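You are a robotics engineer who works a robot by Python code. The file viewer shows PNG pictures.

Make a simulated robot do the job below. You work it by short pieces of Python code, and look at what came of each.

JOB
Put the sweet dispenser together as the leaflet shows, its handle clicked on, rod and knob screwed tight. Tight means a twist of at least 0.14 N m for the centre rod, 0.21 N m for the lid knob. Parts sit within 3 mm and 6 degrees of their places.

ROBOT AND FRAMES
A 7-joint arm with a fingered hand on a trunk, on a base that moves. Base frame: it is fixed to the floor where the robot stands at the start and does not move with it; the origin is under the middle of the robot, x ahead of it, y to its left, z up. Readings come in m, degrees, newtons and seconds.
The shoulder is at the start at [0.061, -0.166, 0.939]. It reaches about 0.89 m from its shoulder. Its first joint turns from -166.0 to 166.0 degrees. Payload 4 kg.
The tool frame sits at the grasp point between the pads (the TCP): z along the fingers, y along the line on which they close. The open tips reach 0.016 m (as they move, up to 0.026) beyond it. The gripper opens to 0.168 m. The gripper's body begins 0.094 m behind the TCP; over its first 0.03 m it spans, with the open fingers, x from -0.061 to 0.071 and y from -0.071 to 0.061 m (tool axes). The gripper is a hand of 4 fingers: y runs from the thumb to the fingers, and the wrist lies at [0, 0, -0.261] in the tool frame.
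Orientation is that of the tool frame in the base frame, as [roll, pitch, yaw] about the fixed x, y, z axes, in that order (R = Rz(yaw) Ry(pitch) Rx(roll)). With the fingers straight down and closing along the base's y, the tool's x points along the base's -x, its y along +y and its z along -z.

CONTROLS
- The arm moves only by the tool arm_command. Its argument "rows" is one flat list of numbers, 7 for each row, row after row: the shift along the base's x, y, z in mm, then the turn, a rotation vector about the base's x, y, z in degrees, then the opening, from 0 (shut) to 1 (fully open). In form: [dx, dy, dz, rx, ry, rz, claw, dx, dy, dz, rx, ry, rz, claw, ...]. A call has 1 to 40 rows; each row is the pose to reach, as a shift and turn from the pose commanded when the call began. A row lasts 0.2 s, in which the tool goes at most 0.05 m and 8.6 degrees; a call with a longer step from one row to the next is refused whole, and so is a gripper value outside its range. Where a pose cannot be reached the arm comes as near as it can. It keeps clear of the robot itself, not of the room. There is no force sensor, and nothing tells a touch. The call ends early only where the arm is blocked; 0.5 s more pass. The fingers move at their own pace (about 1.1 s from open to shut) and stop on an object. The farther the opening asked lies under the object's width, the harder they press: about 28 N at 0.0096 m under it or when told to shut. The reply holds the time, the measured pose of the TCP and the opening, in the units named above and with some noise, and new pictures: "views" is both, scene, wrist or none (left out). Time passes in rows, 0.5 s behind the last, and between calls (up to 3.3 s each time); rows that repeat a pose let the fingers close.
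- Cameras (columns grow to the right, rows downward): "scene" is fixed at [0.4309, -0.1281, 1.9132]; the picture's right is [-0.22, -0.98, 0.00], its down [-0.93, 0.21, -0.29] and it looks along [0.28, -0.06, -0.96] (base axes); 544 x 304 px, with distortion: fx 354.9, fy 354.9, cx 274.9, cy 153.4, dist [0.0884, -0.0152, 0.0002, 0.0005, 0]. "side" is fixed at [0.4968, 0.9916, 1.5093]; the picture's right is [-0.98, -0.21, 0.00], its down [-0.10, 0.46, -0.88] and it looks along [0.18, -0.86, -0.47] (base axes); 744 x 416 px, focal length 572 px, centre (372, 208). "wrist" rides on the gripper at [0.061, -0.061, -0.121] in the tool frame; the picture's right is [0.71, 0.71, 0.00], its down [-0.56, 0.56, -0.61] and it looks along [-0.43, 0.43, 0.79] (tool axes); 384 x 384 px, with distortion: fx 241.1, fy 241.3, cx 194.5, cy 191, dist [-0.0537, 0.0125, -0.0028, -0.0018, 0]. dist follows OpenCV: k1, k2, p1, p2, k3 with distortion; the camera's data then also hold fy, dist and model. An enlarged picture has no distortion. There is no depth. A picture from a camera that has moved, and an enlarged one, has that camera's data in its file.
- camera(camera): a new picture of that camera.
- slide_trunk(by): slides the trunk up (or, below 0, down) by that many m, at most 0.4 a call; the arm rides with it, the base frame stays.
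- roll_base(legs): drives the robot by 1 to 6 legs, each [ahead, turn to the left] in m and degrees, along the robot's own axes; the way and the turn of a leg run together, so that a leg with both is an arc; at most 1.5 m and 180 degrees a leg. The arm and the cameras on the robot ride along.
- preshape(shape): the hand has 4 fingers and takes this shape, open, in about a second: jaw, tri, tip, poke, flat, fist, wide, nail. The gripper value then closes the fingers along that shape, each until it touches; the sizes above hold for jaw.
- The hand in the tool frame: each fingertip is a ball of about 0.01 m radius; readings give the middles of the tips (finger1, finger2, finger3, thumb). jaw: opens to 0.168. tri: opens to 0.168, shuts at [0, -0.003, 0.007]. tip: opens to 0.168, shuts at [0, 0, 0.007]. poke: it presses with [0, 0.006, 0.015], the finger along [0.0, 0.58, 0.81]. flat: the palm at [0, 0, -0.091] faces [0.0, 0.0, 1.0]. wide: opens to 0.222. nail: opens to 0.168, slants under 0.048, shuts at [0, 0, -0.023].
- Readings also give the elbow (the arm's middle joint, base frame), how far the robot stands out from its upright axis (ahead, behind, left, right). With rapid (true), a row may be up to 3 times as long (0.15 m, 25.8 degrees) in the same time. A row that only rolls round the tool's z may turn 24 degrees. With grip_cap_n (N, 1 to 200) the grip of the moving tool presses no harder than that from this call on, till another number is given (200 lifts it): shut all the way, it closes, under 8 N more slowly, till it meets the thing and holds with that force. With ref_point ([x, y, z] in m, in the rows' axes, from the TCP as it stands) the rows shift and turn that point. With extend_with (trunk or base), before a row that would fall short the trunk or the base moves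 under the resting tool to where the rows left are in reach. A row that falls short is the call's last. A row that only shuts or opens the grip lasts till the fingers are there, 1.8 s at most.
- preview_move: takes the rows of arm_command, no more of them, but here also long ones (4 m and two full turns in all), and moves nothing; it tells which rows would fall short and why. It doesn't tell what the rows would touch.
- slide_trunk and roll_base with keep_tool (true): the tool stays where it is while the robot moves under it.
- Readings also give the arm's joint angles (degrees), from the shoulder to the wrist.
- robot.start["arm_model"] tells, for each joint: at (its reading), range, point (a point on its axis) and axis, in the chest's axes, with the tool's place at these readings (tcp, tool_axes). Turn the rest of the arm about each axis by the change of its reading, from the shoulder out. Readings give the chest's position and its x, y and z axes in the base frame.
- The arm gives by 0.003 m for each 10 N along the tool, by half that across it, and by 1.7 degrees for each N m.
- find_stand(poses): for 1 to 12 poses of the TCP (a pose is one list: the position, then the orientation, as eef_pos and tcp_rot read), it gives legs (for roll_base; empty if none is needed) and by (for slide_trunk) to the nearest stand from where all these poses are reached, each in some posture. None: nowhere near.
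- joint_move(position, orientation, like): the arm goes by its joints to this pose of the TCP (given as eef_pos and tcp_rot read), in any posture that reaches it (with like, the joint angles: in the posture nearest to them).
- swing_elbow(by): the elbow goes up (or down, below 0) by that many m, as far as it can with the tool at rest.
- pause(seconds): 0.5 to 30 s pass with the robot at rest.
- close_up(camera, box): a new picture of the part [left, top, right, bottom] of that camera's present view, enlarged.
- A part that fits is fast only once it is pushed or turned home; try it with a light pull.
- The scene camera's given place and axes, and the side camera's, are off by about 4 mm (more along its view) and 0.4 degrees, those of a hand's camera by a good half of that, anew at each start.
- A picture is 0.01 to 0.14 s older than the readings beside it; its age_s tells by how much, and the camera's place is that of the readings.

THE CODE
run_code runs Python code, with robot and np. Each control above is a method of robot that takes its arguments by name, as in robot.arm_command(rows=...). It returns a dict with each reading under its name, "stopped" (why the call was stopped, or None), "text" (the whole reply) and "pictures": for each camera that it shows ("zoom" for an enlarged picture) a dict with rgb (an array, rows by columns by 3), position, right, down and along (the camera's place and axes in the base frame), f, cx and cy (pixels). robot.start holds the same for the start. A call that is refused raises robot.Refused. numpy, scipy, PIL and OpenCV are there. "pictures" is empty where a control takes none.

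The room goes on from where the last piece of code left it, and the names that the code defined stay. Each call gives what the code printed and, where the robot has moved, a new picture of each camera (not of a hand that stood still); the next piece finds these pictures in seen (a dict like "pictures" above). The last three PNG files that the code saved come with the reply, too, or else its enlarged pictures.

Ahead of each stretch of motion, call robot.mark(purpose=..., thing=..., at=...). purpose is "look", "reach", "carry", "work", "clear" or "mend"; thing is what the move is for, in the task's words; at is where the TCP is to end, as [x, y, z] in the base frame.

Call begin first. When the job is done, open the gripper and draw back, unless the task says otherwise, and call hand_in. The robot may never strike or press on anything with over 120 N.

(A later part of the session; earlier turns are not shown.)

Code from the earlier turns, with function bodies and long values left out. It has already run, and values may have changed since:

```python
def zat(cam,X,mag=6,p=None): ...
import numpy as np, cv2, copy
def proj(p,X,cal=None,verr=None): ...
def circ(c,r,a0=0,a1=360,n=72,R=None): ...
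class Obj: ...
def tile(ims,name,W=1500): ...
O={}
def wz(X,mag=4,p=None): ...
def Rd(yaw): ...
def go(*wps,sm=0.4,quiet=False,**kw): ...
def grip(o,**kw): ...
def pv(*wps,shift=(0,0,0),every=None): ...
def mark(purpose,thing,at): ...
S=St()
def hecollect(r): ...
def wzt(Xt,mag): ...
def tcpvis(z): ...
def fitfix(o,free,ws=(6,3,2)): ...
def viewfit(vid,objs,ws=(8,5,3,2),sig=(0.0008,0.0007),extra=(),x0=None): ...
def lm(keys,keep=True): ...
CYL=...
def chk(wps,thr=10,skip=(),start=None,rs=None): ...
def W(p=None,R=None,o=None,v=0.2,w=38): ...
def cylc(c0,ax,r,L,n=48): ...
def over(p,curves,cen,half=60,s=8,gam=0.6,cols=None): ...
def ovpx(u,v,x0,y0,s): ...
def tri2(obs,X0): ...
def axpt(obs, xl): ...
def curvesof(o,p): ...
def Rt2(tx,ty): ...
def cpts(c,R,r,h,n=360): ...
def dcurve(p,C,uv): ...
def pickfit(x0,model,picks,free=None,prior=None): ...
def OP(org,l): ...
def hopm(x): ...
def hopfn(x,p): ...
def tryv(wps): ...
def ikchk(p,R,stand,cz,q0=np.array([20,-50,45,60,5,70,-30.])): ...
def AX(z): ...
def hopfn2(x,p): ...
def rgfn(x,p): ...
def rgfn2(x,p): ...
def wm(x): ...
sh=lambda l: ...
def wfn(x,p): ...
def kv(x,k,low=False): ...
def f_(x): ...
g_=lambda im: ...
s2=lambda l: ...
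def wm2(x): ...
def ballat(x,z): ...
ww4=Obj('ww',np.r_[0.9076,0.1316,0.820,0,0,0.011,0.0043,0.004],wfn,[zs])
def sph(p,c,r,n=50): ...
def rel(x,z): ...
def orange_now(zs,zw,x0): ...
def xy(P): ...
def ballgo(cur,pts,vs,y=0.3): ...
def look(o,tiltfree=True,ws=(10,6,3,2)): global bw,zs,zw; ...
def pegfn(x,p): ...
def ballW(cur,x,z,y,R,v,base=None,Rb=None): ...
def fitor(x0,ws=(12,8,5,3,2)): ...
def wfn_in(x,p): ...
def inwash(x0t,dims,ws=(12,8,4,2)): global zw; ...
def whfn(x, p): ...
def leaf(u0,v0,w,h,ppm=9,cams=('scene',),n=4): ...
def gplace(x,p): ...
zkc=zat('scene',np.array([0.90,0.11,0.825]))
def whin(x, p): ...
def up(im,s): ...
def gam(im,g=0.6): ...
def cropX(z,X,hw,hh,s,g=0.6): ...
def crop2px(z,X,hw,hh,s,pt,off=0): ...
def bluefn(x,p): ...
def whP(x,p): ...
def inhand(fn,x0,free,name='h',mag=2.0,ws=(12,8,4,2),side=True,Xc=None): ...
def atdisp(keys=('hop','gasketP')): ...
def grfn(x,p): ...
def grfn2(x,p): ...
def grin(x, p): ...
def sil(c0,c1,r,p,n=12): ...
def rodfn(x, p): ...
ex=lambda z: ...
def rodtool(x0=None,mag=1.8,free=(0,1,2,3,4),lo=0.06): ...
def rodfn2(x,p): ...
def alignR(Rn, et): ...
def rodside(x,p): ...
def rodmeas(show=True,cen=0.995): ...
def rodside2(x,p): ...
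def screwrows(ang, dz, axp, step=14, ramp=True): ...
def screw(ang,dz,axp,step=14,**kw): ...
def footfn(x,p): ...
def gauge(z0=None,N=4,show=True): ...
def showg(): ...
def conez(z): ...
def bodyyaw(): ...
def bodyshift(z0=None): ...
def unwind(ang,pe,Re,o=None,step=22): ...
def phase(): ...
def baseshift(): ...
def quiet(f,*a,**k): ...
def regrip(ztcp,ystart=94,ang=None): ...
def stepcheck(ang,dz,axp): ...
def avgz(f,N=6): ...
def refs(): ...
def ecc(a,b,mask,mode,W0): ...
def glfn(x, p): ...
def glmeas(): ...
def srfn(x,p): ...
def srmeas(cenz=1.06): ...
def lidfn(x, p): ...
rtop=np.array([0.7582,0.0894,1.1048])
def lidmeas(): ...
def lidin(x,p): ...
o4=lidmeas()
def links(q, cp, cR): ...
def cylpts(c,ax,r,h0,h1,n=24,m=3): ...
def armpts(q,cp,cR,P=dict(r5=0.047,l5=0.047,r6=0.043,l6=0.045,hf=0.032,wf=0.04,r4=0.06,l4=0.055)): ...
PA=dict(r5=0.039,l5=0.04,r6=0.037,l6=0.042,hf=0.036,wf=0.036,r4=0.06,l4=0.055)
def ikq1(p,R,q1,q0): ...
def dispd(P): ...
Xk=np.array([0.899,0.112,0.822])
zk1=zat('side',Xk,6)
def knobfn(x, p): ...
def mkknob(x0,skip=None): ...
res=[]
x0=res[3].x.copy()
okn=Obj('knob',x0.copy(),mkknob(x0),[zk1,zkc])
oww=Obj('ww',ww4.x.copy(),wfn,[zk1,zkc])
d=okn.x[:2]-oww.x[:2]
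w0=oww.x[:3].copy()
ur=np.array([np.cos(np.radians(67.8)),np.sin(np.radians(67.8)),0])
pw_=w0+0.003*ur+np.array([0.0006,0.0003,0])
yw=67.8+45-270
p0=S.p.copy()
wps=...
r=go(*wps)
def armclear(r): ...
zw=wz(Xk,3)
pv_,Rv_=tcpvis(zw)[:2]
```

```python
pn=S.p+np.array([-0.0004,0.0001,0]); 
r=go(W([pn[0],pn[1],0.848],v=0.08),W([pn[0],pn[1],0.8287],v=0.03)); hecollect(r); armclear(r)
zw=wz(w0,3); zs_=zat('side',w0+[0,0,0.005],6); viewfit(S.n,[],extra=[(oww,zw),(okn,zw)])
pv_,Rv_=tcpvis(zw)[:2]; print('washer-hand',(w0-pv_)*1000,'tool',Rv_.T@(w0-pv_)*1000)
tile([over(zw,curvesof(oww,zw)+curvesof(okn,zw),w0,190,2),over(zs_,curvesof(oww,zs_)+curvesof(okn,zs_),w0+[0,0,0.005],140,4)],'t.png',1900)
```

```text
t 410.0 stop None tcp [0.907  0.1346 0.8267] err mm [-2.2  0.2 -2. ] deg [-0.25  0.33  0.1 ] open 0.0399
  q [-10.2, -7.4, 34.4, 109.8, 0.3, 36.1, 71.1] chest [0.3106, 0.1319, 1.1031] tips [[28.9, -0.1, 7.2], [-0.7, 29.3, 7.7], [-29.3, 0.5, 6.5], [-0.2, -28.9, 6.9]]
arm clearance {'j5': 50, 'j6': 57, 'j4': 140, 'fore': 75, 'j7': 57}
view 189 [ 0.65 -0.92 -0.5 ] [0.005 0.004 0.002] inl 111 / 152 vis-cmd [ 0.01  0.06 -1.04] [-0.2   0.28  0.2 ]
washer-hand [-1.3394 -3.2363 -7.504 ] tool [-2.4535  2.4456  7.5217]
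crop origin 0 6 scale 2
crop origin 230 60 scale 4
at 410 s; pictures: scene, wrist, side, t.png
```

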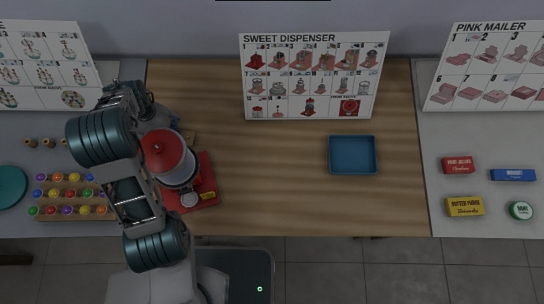

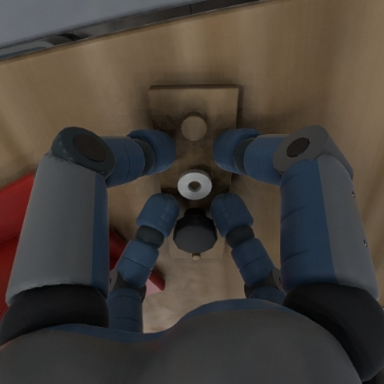

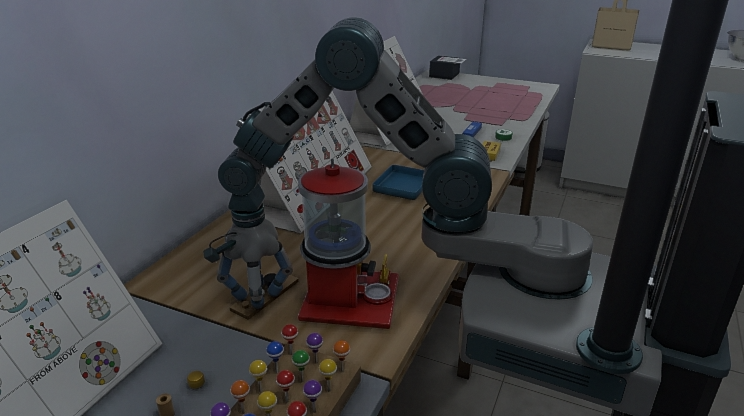

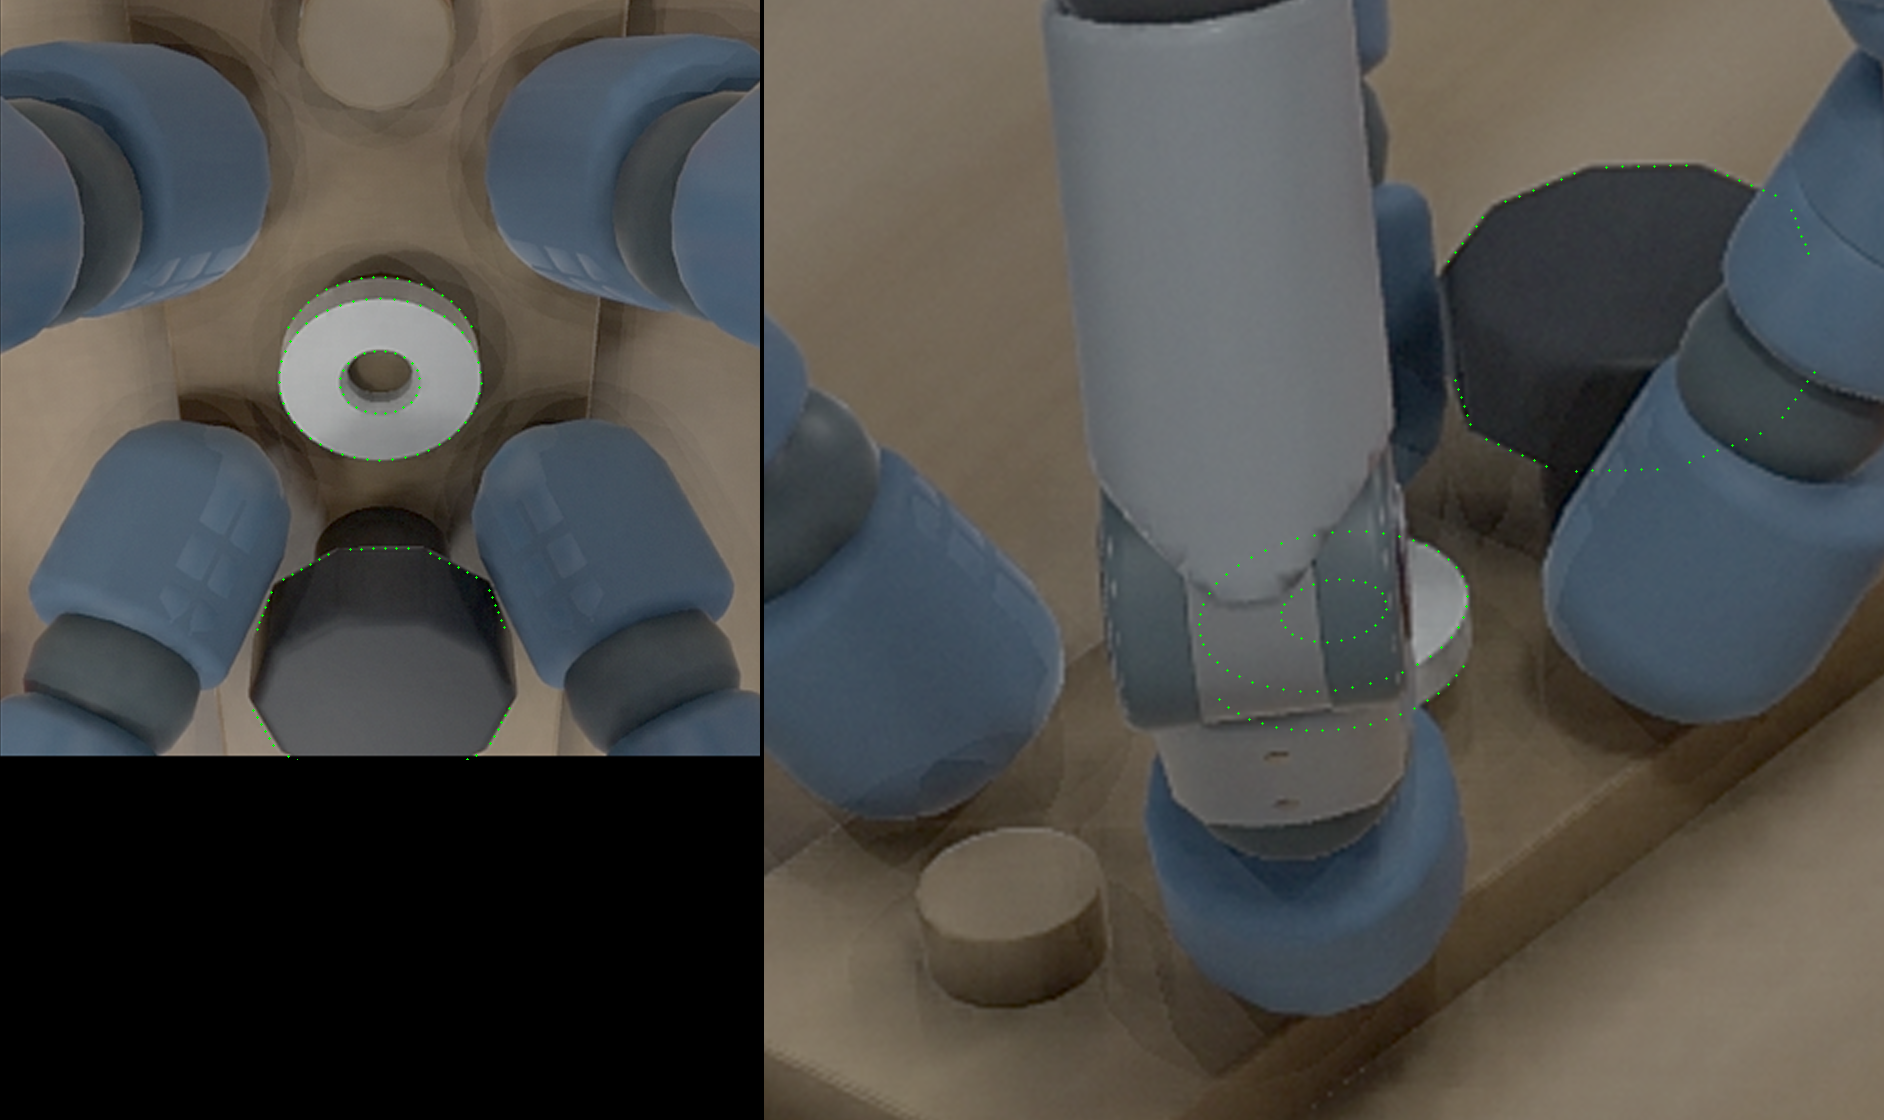

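```python
r=grip(0.015,grip_cap_n=5); hecollect(r)
zw=wzt(np.array([0,0,0.008]),4); zs_=zat('side',w0+[0,0,0.005],6)
tile([gam(up(zw['rgb'],2)),cropX(zs_,w0+[0,0,0.005],140,120,4)],'t.png',1900)
```

```text
t 411.1 stop None tcp [0.9069 0.1345 0.8268] err mm [-2.3  0.1 -1.9] deg [-0.25  0.33  0.1 ] open 0.022
  q [-10.1, -7.4, 34.4, 109.8, 0.3, 36.1, 71.1] chest [0.3107, 0.1319, 1.1031] tips [[18.1, -0.4, 5.4], [0.0, 18.7, 6.3], [-18.8, 0.1, 6.1], [-0.2, -19.2, 5.7]]
at 411 s; pictures: scene, wrist, side, t.png
```

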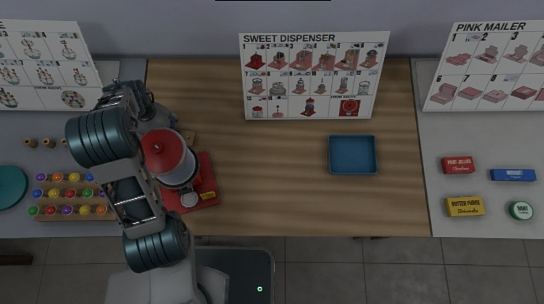

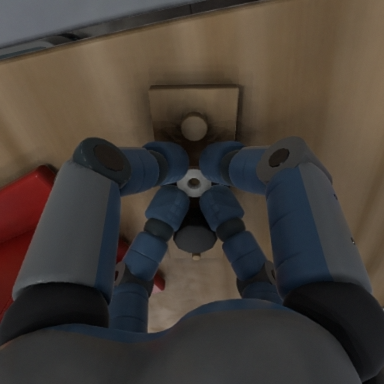

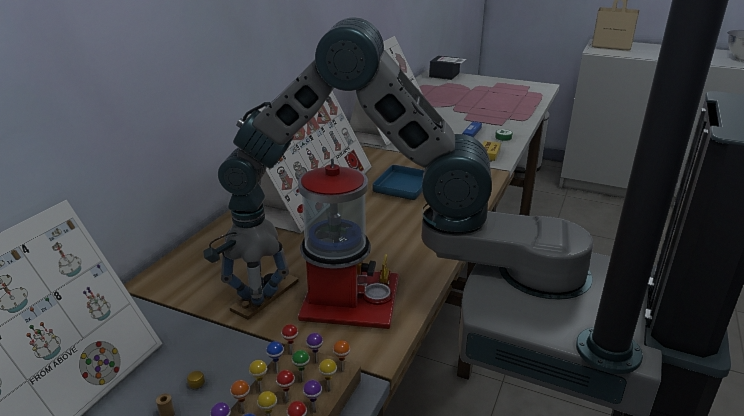

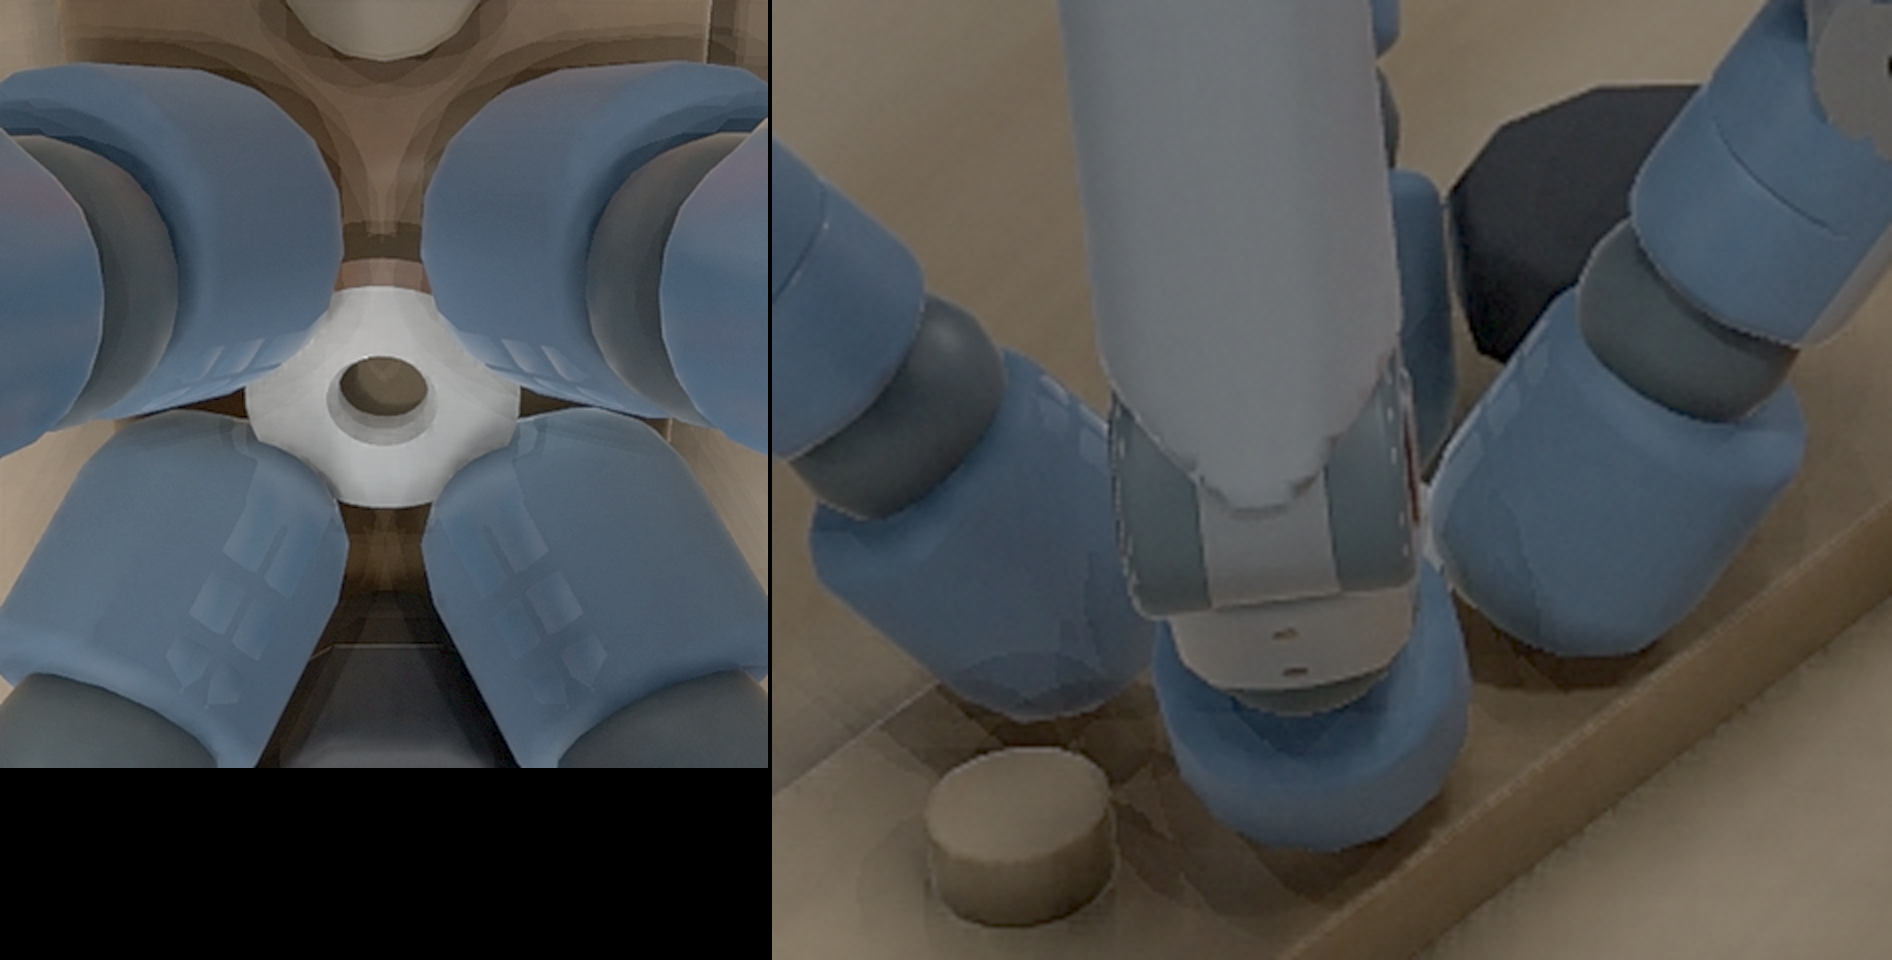

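```python
def wwin(x,p):
    c=np.array(x[:3]); R=Rt2(x[3],x[4]); ez=R[:,2]
    dv=R.T@(np.array(p['position'])-c); az=np.degrees(np.arctan2(dv[1],dv[0]))
    return [circ(c,0.0043,n=28,R=R)]+[circ(c,0.011,az+k-13,az+k+13,6,R=R) for k in (0,90,180,270)]+[circ(c-ez*0.004,0.011,az-11,az+11,6,R=R)]
def wwtool(x0t,free=(0,1,2,3,4)):
    zw=wzt(np.array([0,0,0.008]),4); pv_,Rv_=tcpvis(zw)[:2]
    o=Obj('wwh',np.r_[pv_+Rv_@x0t,0,0],wwin,[zw]); fitfix(o,[0,1],ws=(12,8,4)); fitfix(o,list(free),ws=(4,3,2))
    xt=Rv_.T@(o.x[:3]-pv_); et=Rv_.T@Rt2(o.x[3],o.x[4])[:,2]; print('washer tool',(xt*1000).round(2),et.round(3))
    return o,zw,xt,et
o5,zwa,xtww,etww=wwtool(np.array([-0.0003,0.0003,0.0072]))
mark('carry','white washer',[0.7583,0.0893,1.104])
r=go(W(S.p+[0,0,0.007],v=0.012)); hecollect(r)
o6,zwb,xtww,etww=wwtool(xtww)
zs_=zat('side',w0+[0,0,0.005],6)
tile([over(zwa,curvesof(o5,zwa),o5.x[:3],120,3),over(zwb,curvesof(o6,zwb),o6.x[:3],120,3),cropX(zs_,w0+[0,0,0.005],140,100,3)],'t.png',1900)
```

```text
wwh [0.9074 0.133  0.8206 0.     0.    ] ['wrist 0.57px 40/58']
wwh [ 0.9078  0.1341  0.8223 -0.029  -0.0673] ['wrist 0.42px 47/58']
washer tool [-0.08 -0.51  5.57] [-0.057 -0.052 -0.997]
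t 412.4 stop None tcp [0.9076 0.1353 0.8349] err mm [-1.6  0.9 -0.8] deg [-0.21  0.24  0.1 ] open 0.0217
  q [-10.2, -7.4, 33.2, 109.9, 0.3, 37.2, 71.1] chest [0.3106, 0.1319, 1.1031] tips [[18.1, -0.4, 5.4], [0.0, 18.7, 6.3], [-18.8, 0.1, 6.1], [-0.6, -17.2, 6.1]]
wwh [0.908  0.1337 0.8306 0.     0.    ] ['wrist 0.62px 40/58']
wwh [ 0.9078  0.1332  0.8298 -0.0025 -0.0413] ['wrist 0.38px 45/58']
washer tool [-0.37 -0.12  6.36] [-0.044 -0.015 -0.999]
crop origin 70 80 scale 3
crop origin 70 80 scale 3
at 412 s; pictures: scene, wrist, side, t.png
```

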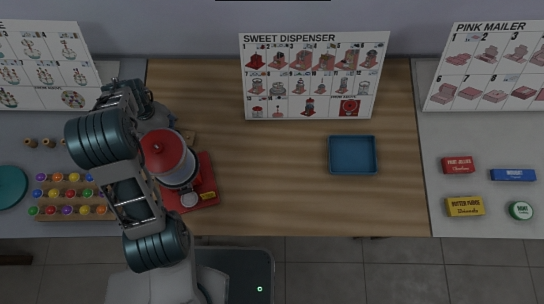

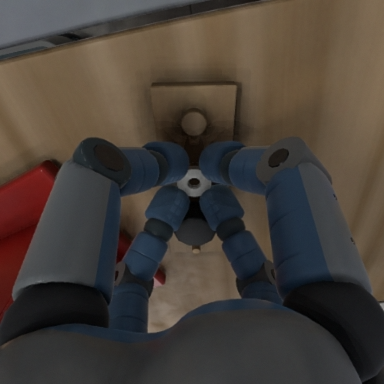

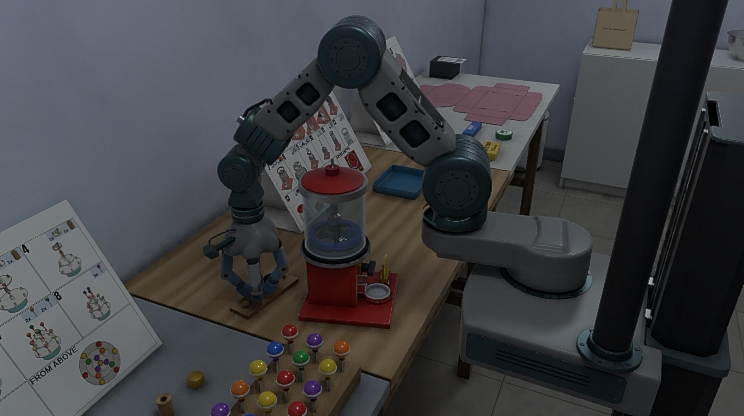

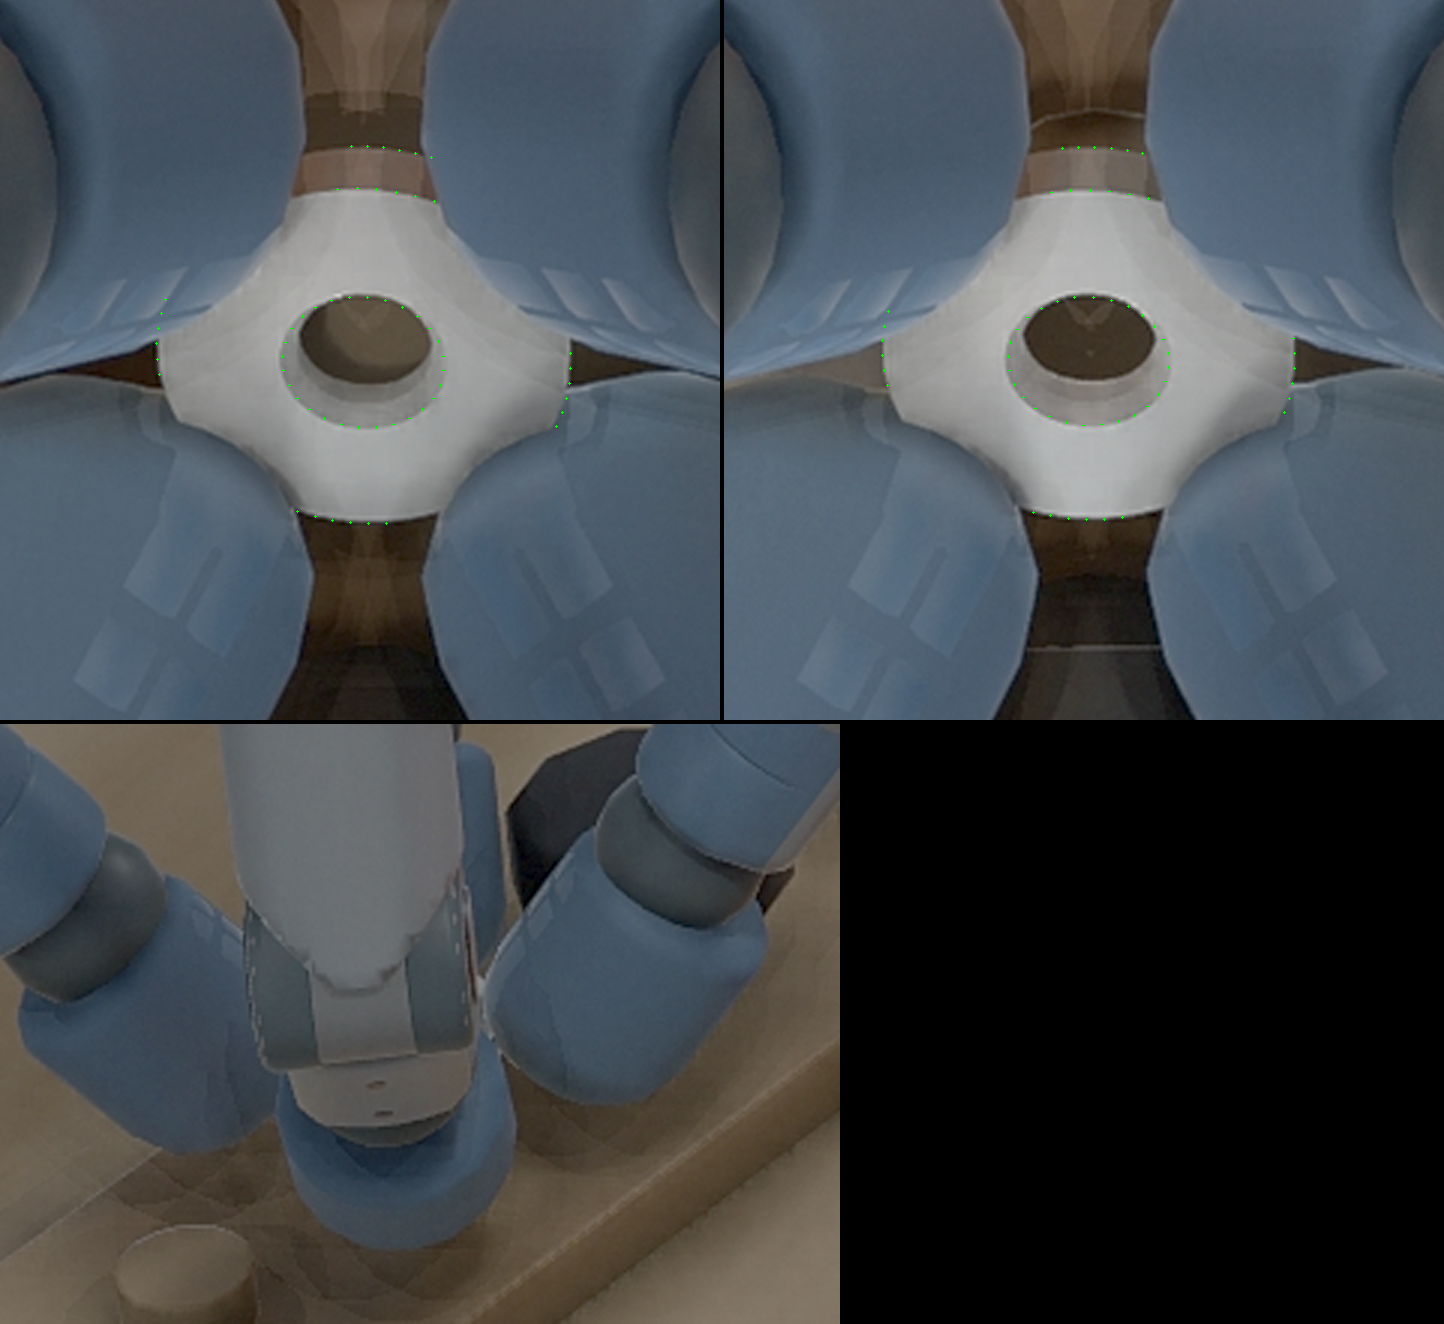

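```python
xtww=np.array([-0.0004,0.0,0.0066])
Rww=Rd(-70)
pww=rtop+[0,0,0.008]-Rww@xtww+np.array([0.0006,0,0.0003])
p0=S.p.copy()
wps=[W([p0[0]+0.001,p0[1]+0.001,0.87],v=0.08),W([0.912,0.135,1.06],Rd(-125),v=0.18),W([0.87,0.122,1.142],Rd(-100),v=0.16),W([pww[0],pww[1],1.143],Rww,v=0.13),W(pww,v=0.05)]
print(pv(*wps)); chk(wps,thr=20,rs=[0.018]*4)
```

```text
every row is in reach
clearance {'f1-ww': (4.7, 1), 'f2-knob': (2.8, 1), 'f2-ww': (1.9, 1), 'f3-knob': (2.7, 1), 'f3-ww': (1.8, 1), 'th-ww': (4.6, 1), 'th-rodP': (6.1, 20), 'f3-rodP': (6.0, 20), 'f1-rodP': (7.0, 20), 'f2-rodP': (6.9, 20), 'f1-lidhubP': (14.3, 20), 'f2-lidhubP': (14.3, 20), 'f3-lidhubP': (14.2, 20), 'th-lidhubP': (14.2, 20)} rows 20
at 412 s; pictures: scene, wrist, side
```

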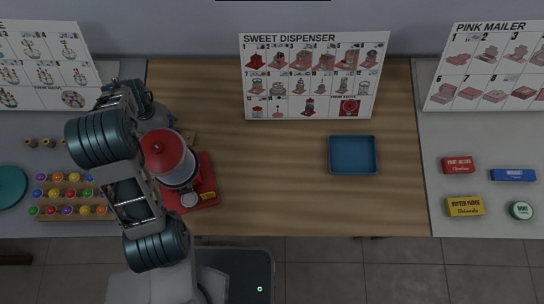

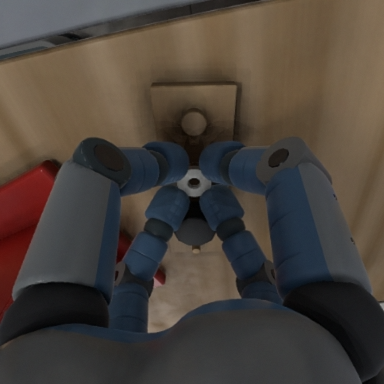

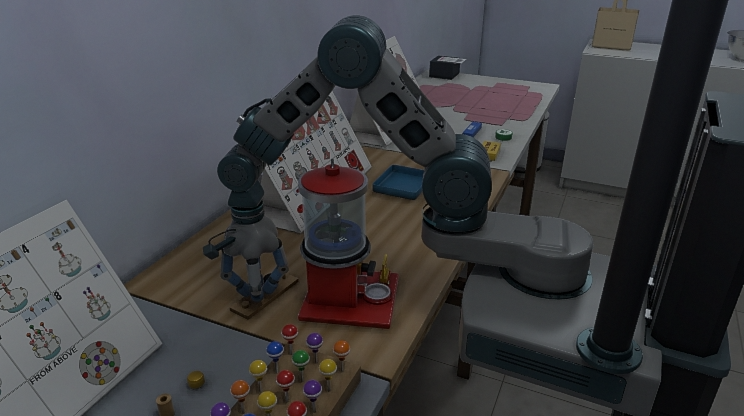

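```python
import inspect
robot.mark(purpose='carry',thing='white washer',at=[float(v) for v in pww])
r=go(*wps); hecollect(r); armclear(r)
zq=wz([0.7584,0.0891,1.0],1.3)
zs=zat('side',[0.7582,0.0894,1.105],6)
tile([up(zq['rgb'],2) if False else zq['rgb'],zs['rgb']],'a.png',1950)
```

```text
t 416.7 stop None tcp [0.7559 0.0891 1.1204] err mm [-2.8 -0.7  0.7] deg [ 0.07 -0.19 -0.4 ] open 0.0214
  q [7.1, -27.4, -19.7, 113.5, -1.3, 86.0, -11.5] chest [0.3106, 0.1319, 1.1034] tips [[18.1, -0.4, 5.4], [-0.3, 18.1, 6.0], [-17.5, 0.1, 5.3], [-0.6, -17.2, 6.1]]
arm clearance {'j5': 240, 'j6': 237, 'j4': 316, 'fore': 263, 'j7': 162}
at 417 s; pictures: scene, wrist, side, a.png
```

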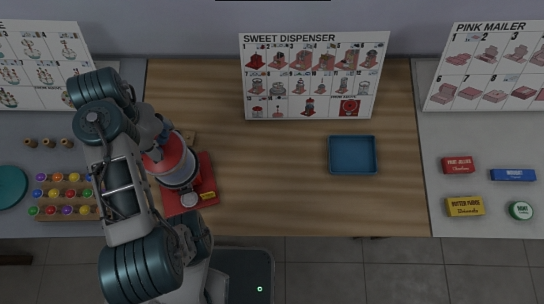

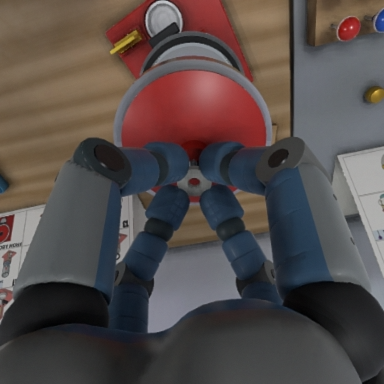

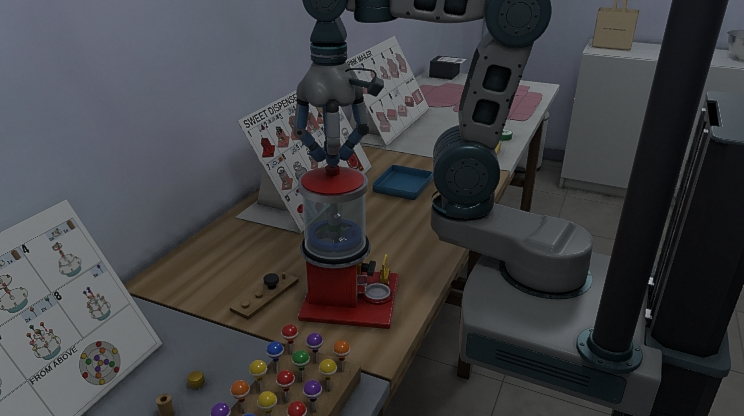

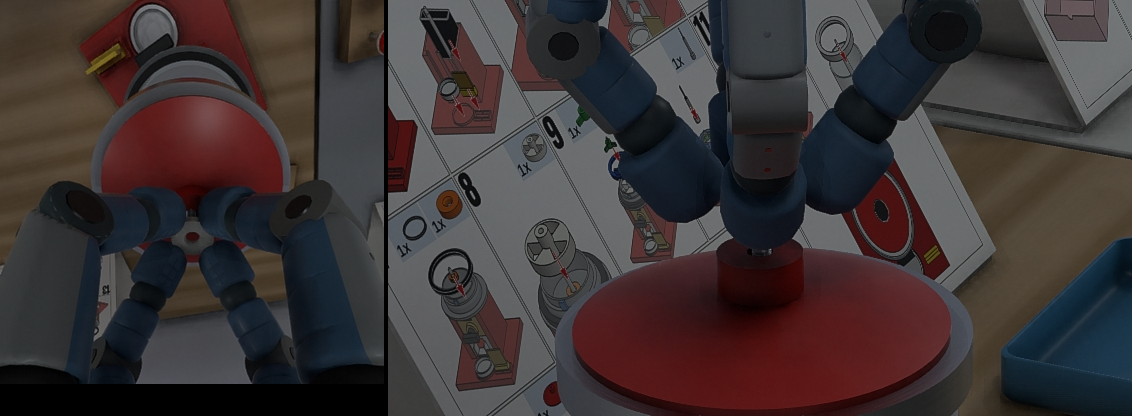

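```python
lm(['gasketP'],keep=False)
out=viewfit(S.n,[],extra=[(O['glassP'],zq),(O['silverP'],zq)])
o_,zw,xt,et=wwtool(xtww)
pv_,Rv_=tcpvis(zw)[:2]
print('vis',pv_.round(4),'cmd',S.p.round(4),'vis-cmd',((pv_-S.p)*1000).round(1), 'washer',o_.x.round(4),'rtop',rtop)
tile([zw['rgb']],'b.png',1950)
```

```text
view 192 [ 0.4  -0.77 -0.31] [0.009 0.003 0.   ] inl 68 / 222 vis-cmd [-0.34 -0.04  0.38] [ 0.2  -0.18 -0.27]
wwh [0.7586 0.0894 1.1135 0.     0.    ] ['wrist 0.49px 37/58']
wwh [0.7584 0.0895 1.1137 0.0615 0.0065] ['wrist 0.42px 46/58']
washer tool [-0.29 -0.07  6.43] [-0.058 -0.011 -0.998]
vis [0.7583 0.0897 1.1201] cmd [0.7587 0.0898 1.1197] vis-cmd [-0.3 -0.   0.4] washer [0.7584 0.0895 1.1137 0.0615 0.0065] rtop [0.7582 0.0894 1.1048]
at 417 s; pictures: b.png
```

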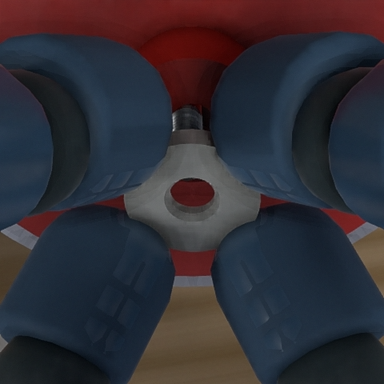

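```python
zw6=wzt(np.array([0,0,0.012]),6)
cur=[circ(np.array([rtop[0],rtop[1],z]),0.003) if False else None for z in (1.1048,)]
th=np.linspace(0,2*np.pi,60)
def C3(c,r): return np.c_[c[0]+r*np.cos(th),c[1]+r*np.sin(th),np.full(60,c[2])]
import cv2
def draw(p,curves,s=3):
    im=cv2.resize(gam(p['rgb']) ,None,fx=s,fy=s,interpolation=cv2.INTER_CUBIC).copy()
    for c,col in curves:
        for X in c:
            u,v=proj(p,X); cv2.circle(im,(int((u+0.5)*s),int((v+0.5)*s)),1,col,-1)
    return im
cs=[(C3(rtop,0.003),(0,255,0)),(C3([rtop[0],rtop[1],1.0894],0.003),(0,255,0)),(C3([rtop[0],rtop[1],1.0894],0.013),(0,255,255)),(C3(o_.x[:3],0.0043),(255,255,0))]
zs=zat('side',[0.7582,0.0894,1.100],6)
a=draw(zw6,cs,2); b=draw(zs,cs,4)
u,v=proj(zs,[0.7582,0.0894,1.100]); b=b[int(v*4-380):int(v*4+380),int(u*4-380):int(u*4+380)]
tile([a,b],'a.png',1950)
```

```text
at 417 s; pictures: a.png
```

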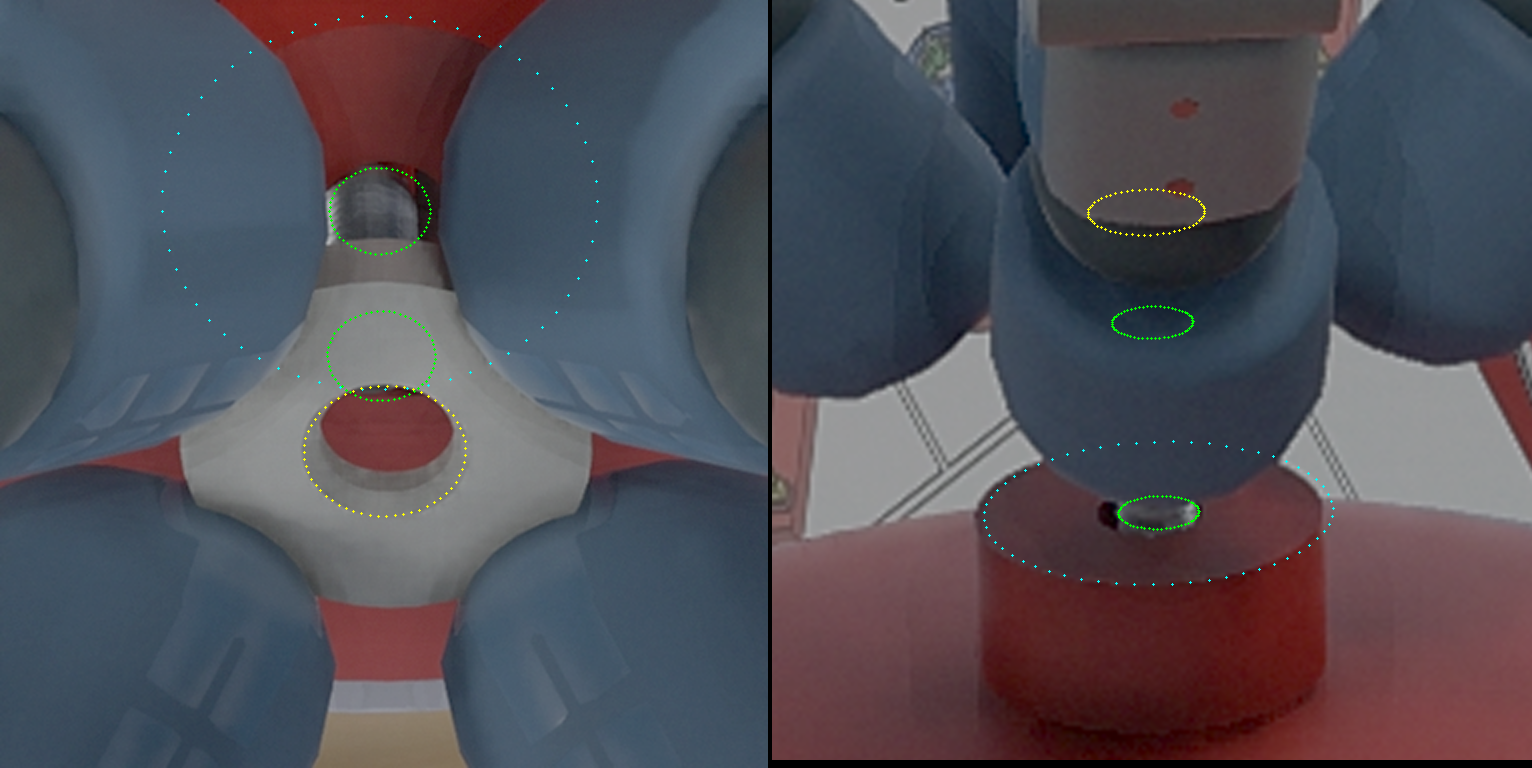

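```python
p1=S.p+np.array([-0.0003,-0.0003,-0.003]); p2=np.array([p1[0],p1[1],1.1065])
robot.mark(purpose='carry',thing='white washer',at=[float(v) for v in p2])
r=go(W(p1,v=0.02),W(p2,v=0.015)); hecollect(r)
zw6=wzt(np.array([0,0,0.012]),6); zs=zat('side',[0.7582,0.0894,1.100],6)
a=draw(zw6,[],2); b=draw(zs,[],4)
u,v=proj(zs,[0.7582,0.0894,1.100]); b=b[int(v*4-380):int(v*4+380),int(u*4-380):int(u*4+380)]
tile([a,b],'a.png',1950)
```

```text
t 418.4 stop None tcp [0.7559 0.0908 1.1067] err mm [-2.5  1.3  0.2] deg [ 0.07 -0.19 -0.4 ] open 0.0211
  q [7.2, -27.8, -19.9, 116.2, -0.6, 83.6, -11.9] chest [0.3106, 0.1318, 1.1034] tips [[18.1, -0.4, 5.4], [-0.3, 18.1, 6.0], [-17.5, 0.1, 5.3], [-0.6, -17.2, 6.1]]
at 418 s; pictures: scene, wrist, side, a.png
```

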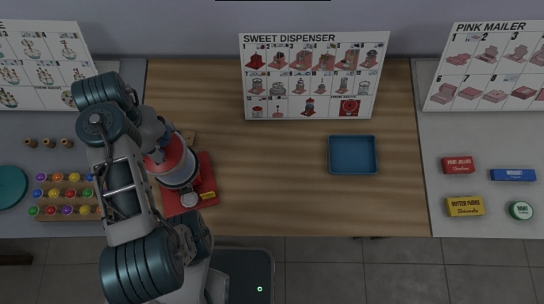

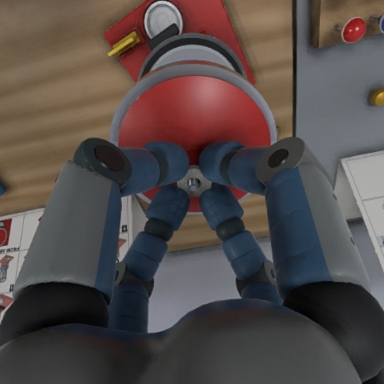

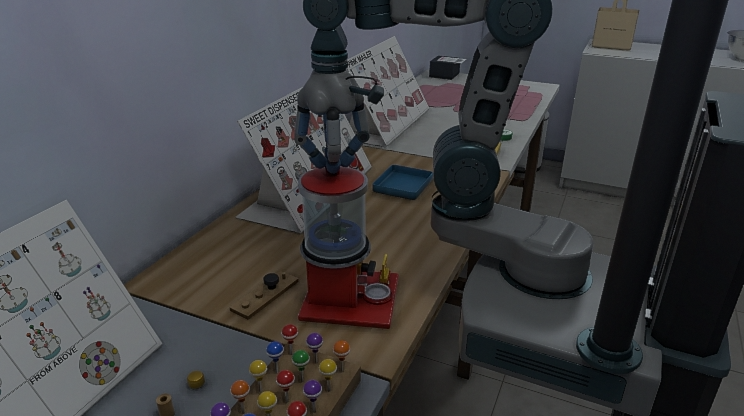

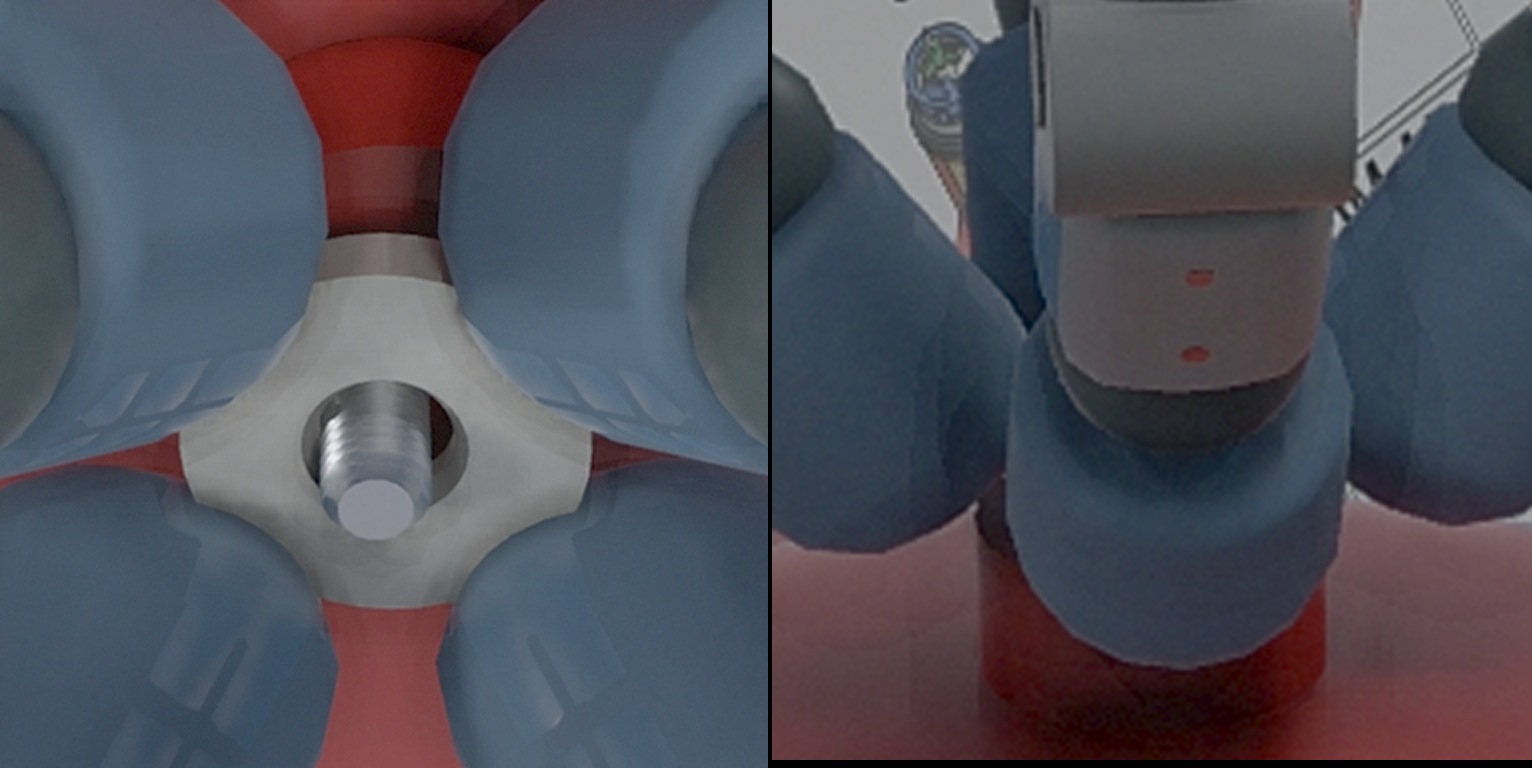

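```python
robot.mark(purpose='clear',thing='white washer',at=[float(v) for v in S.p])
r=grip(0.05); hecollect(r)
zw6=wzt(np.array([0,0,0.012]),6); zs=zat('side',[0.7582,0.0894,1.100],6)
a=draw(zw6,[],2); b=draw(zs,[],4)
u,v=proj(zs,[0.7582,0.0894,1.100]); b=b[int(v*4-380):int(v*4+380),int(u*4-380):int(u*4+380)]
tile([a,b],'a.png',1950)
print(okn.x.round(4)); print(CYL)
```

```text
t 419.6 stop None tcp [0.7559 0.0909 1.1067] err mm [-2.5  1.4  0.2] deg [ 0.07 -0.19 -0.4 ] open 0.052
  q [7.2, -27.8, -20.0, 116.2, -0.7, 83.5, -11.8] chest [0.3106, 0.1318, 1.1034] tips [[33.9, 0.2, 5.7], [-0.2, 33.9, 6.2], [-34.2, 0.6, 6.9], [-0.7, -33.9, 5.3]]
[0.8939 0.0969 0.8339 0.     0.     0.2518 0.0157 0.0107]
{'knob': (np.float64(0.8938743796237757), np.float64(0.09693783997054836), 0.0157, 0.8339), 'lolly': (0.7807, 0.299, 0.017, 0.896), 'lolly2': (0.735, 0.309, 0.017, 0.896), 'lolly3': (0.69, 0.319, 0.017, 0.896), 'hopA': (np.float64(0.7583541222536014), np.float64(0.08905108069568927), 0.068, 0.922), 'hopB': (np.float64(0.7583541222536014), np.float64(0.08905108069568927), 0.0515, 0.939), 'hopC': (np.float64(0.7583541222536014), np.float64(0.08905108069568927), 0.046, 0.95), 'ww': (np.float64(0.907859801654703), np.float64(0.13118750227438764), 0.011, 0.8202), 'gasket': (np.float64(0.7583541222536014), np.float64(0.08905108069568927), 0.0645, 0.93), 'goldthing': (np.float64(0.9266070690042202), np.float64(0.3689924546246578), 0.02, 0.83), 'wheelpost': (0.7584, 0.0891, 0.004, 0.9857), 'blueP': (0.7576, 0.0893, 0.051, 0.955), 'tab': (0.7196, 0.0863, 0.013, 0.969), 'rodP': (0.7584, 0.0891, 0.004, 1.105), 'rodB': (0.7584, 0.0891, 0.007, 1.061), 'glassP': (0.7576, 0.089, 0.0582, 1.0566), 'silverP': (0.7583, 0.0892, 0.0632, 1.0625), 'lidhubP': (0.7585, 0.0895, 0.013, 1.0895)}
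at 420 s; pictures: scene, wrist, side, a.png
```

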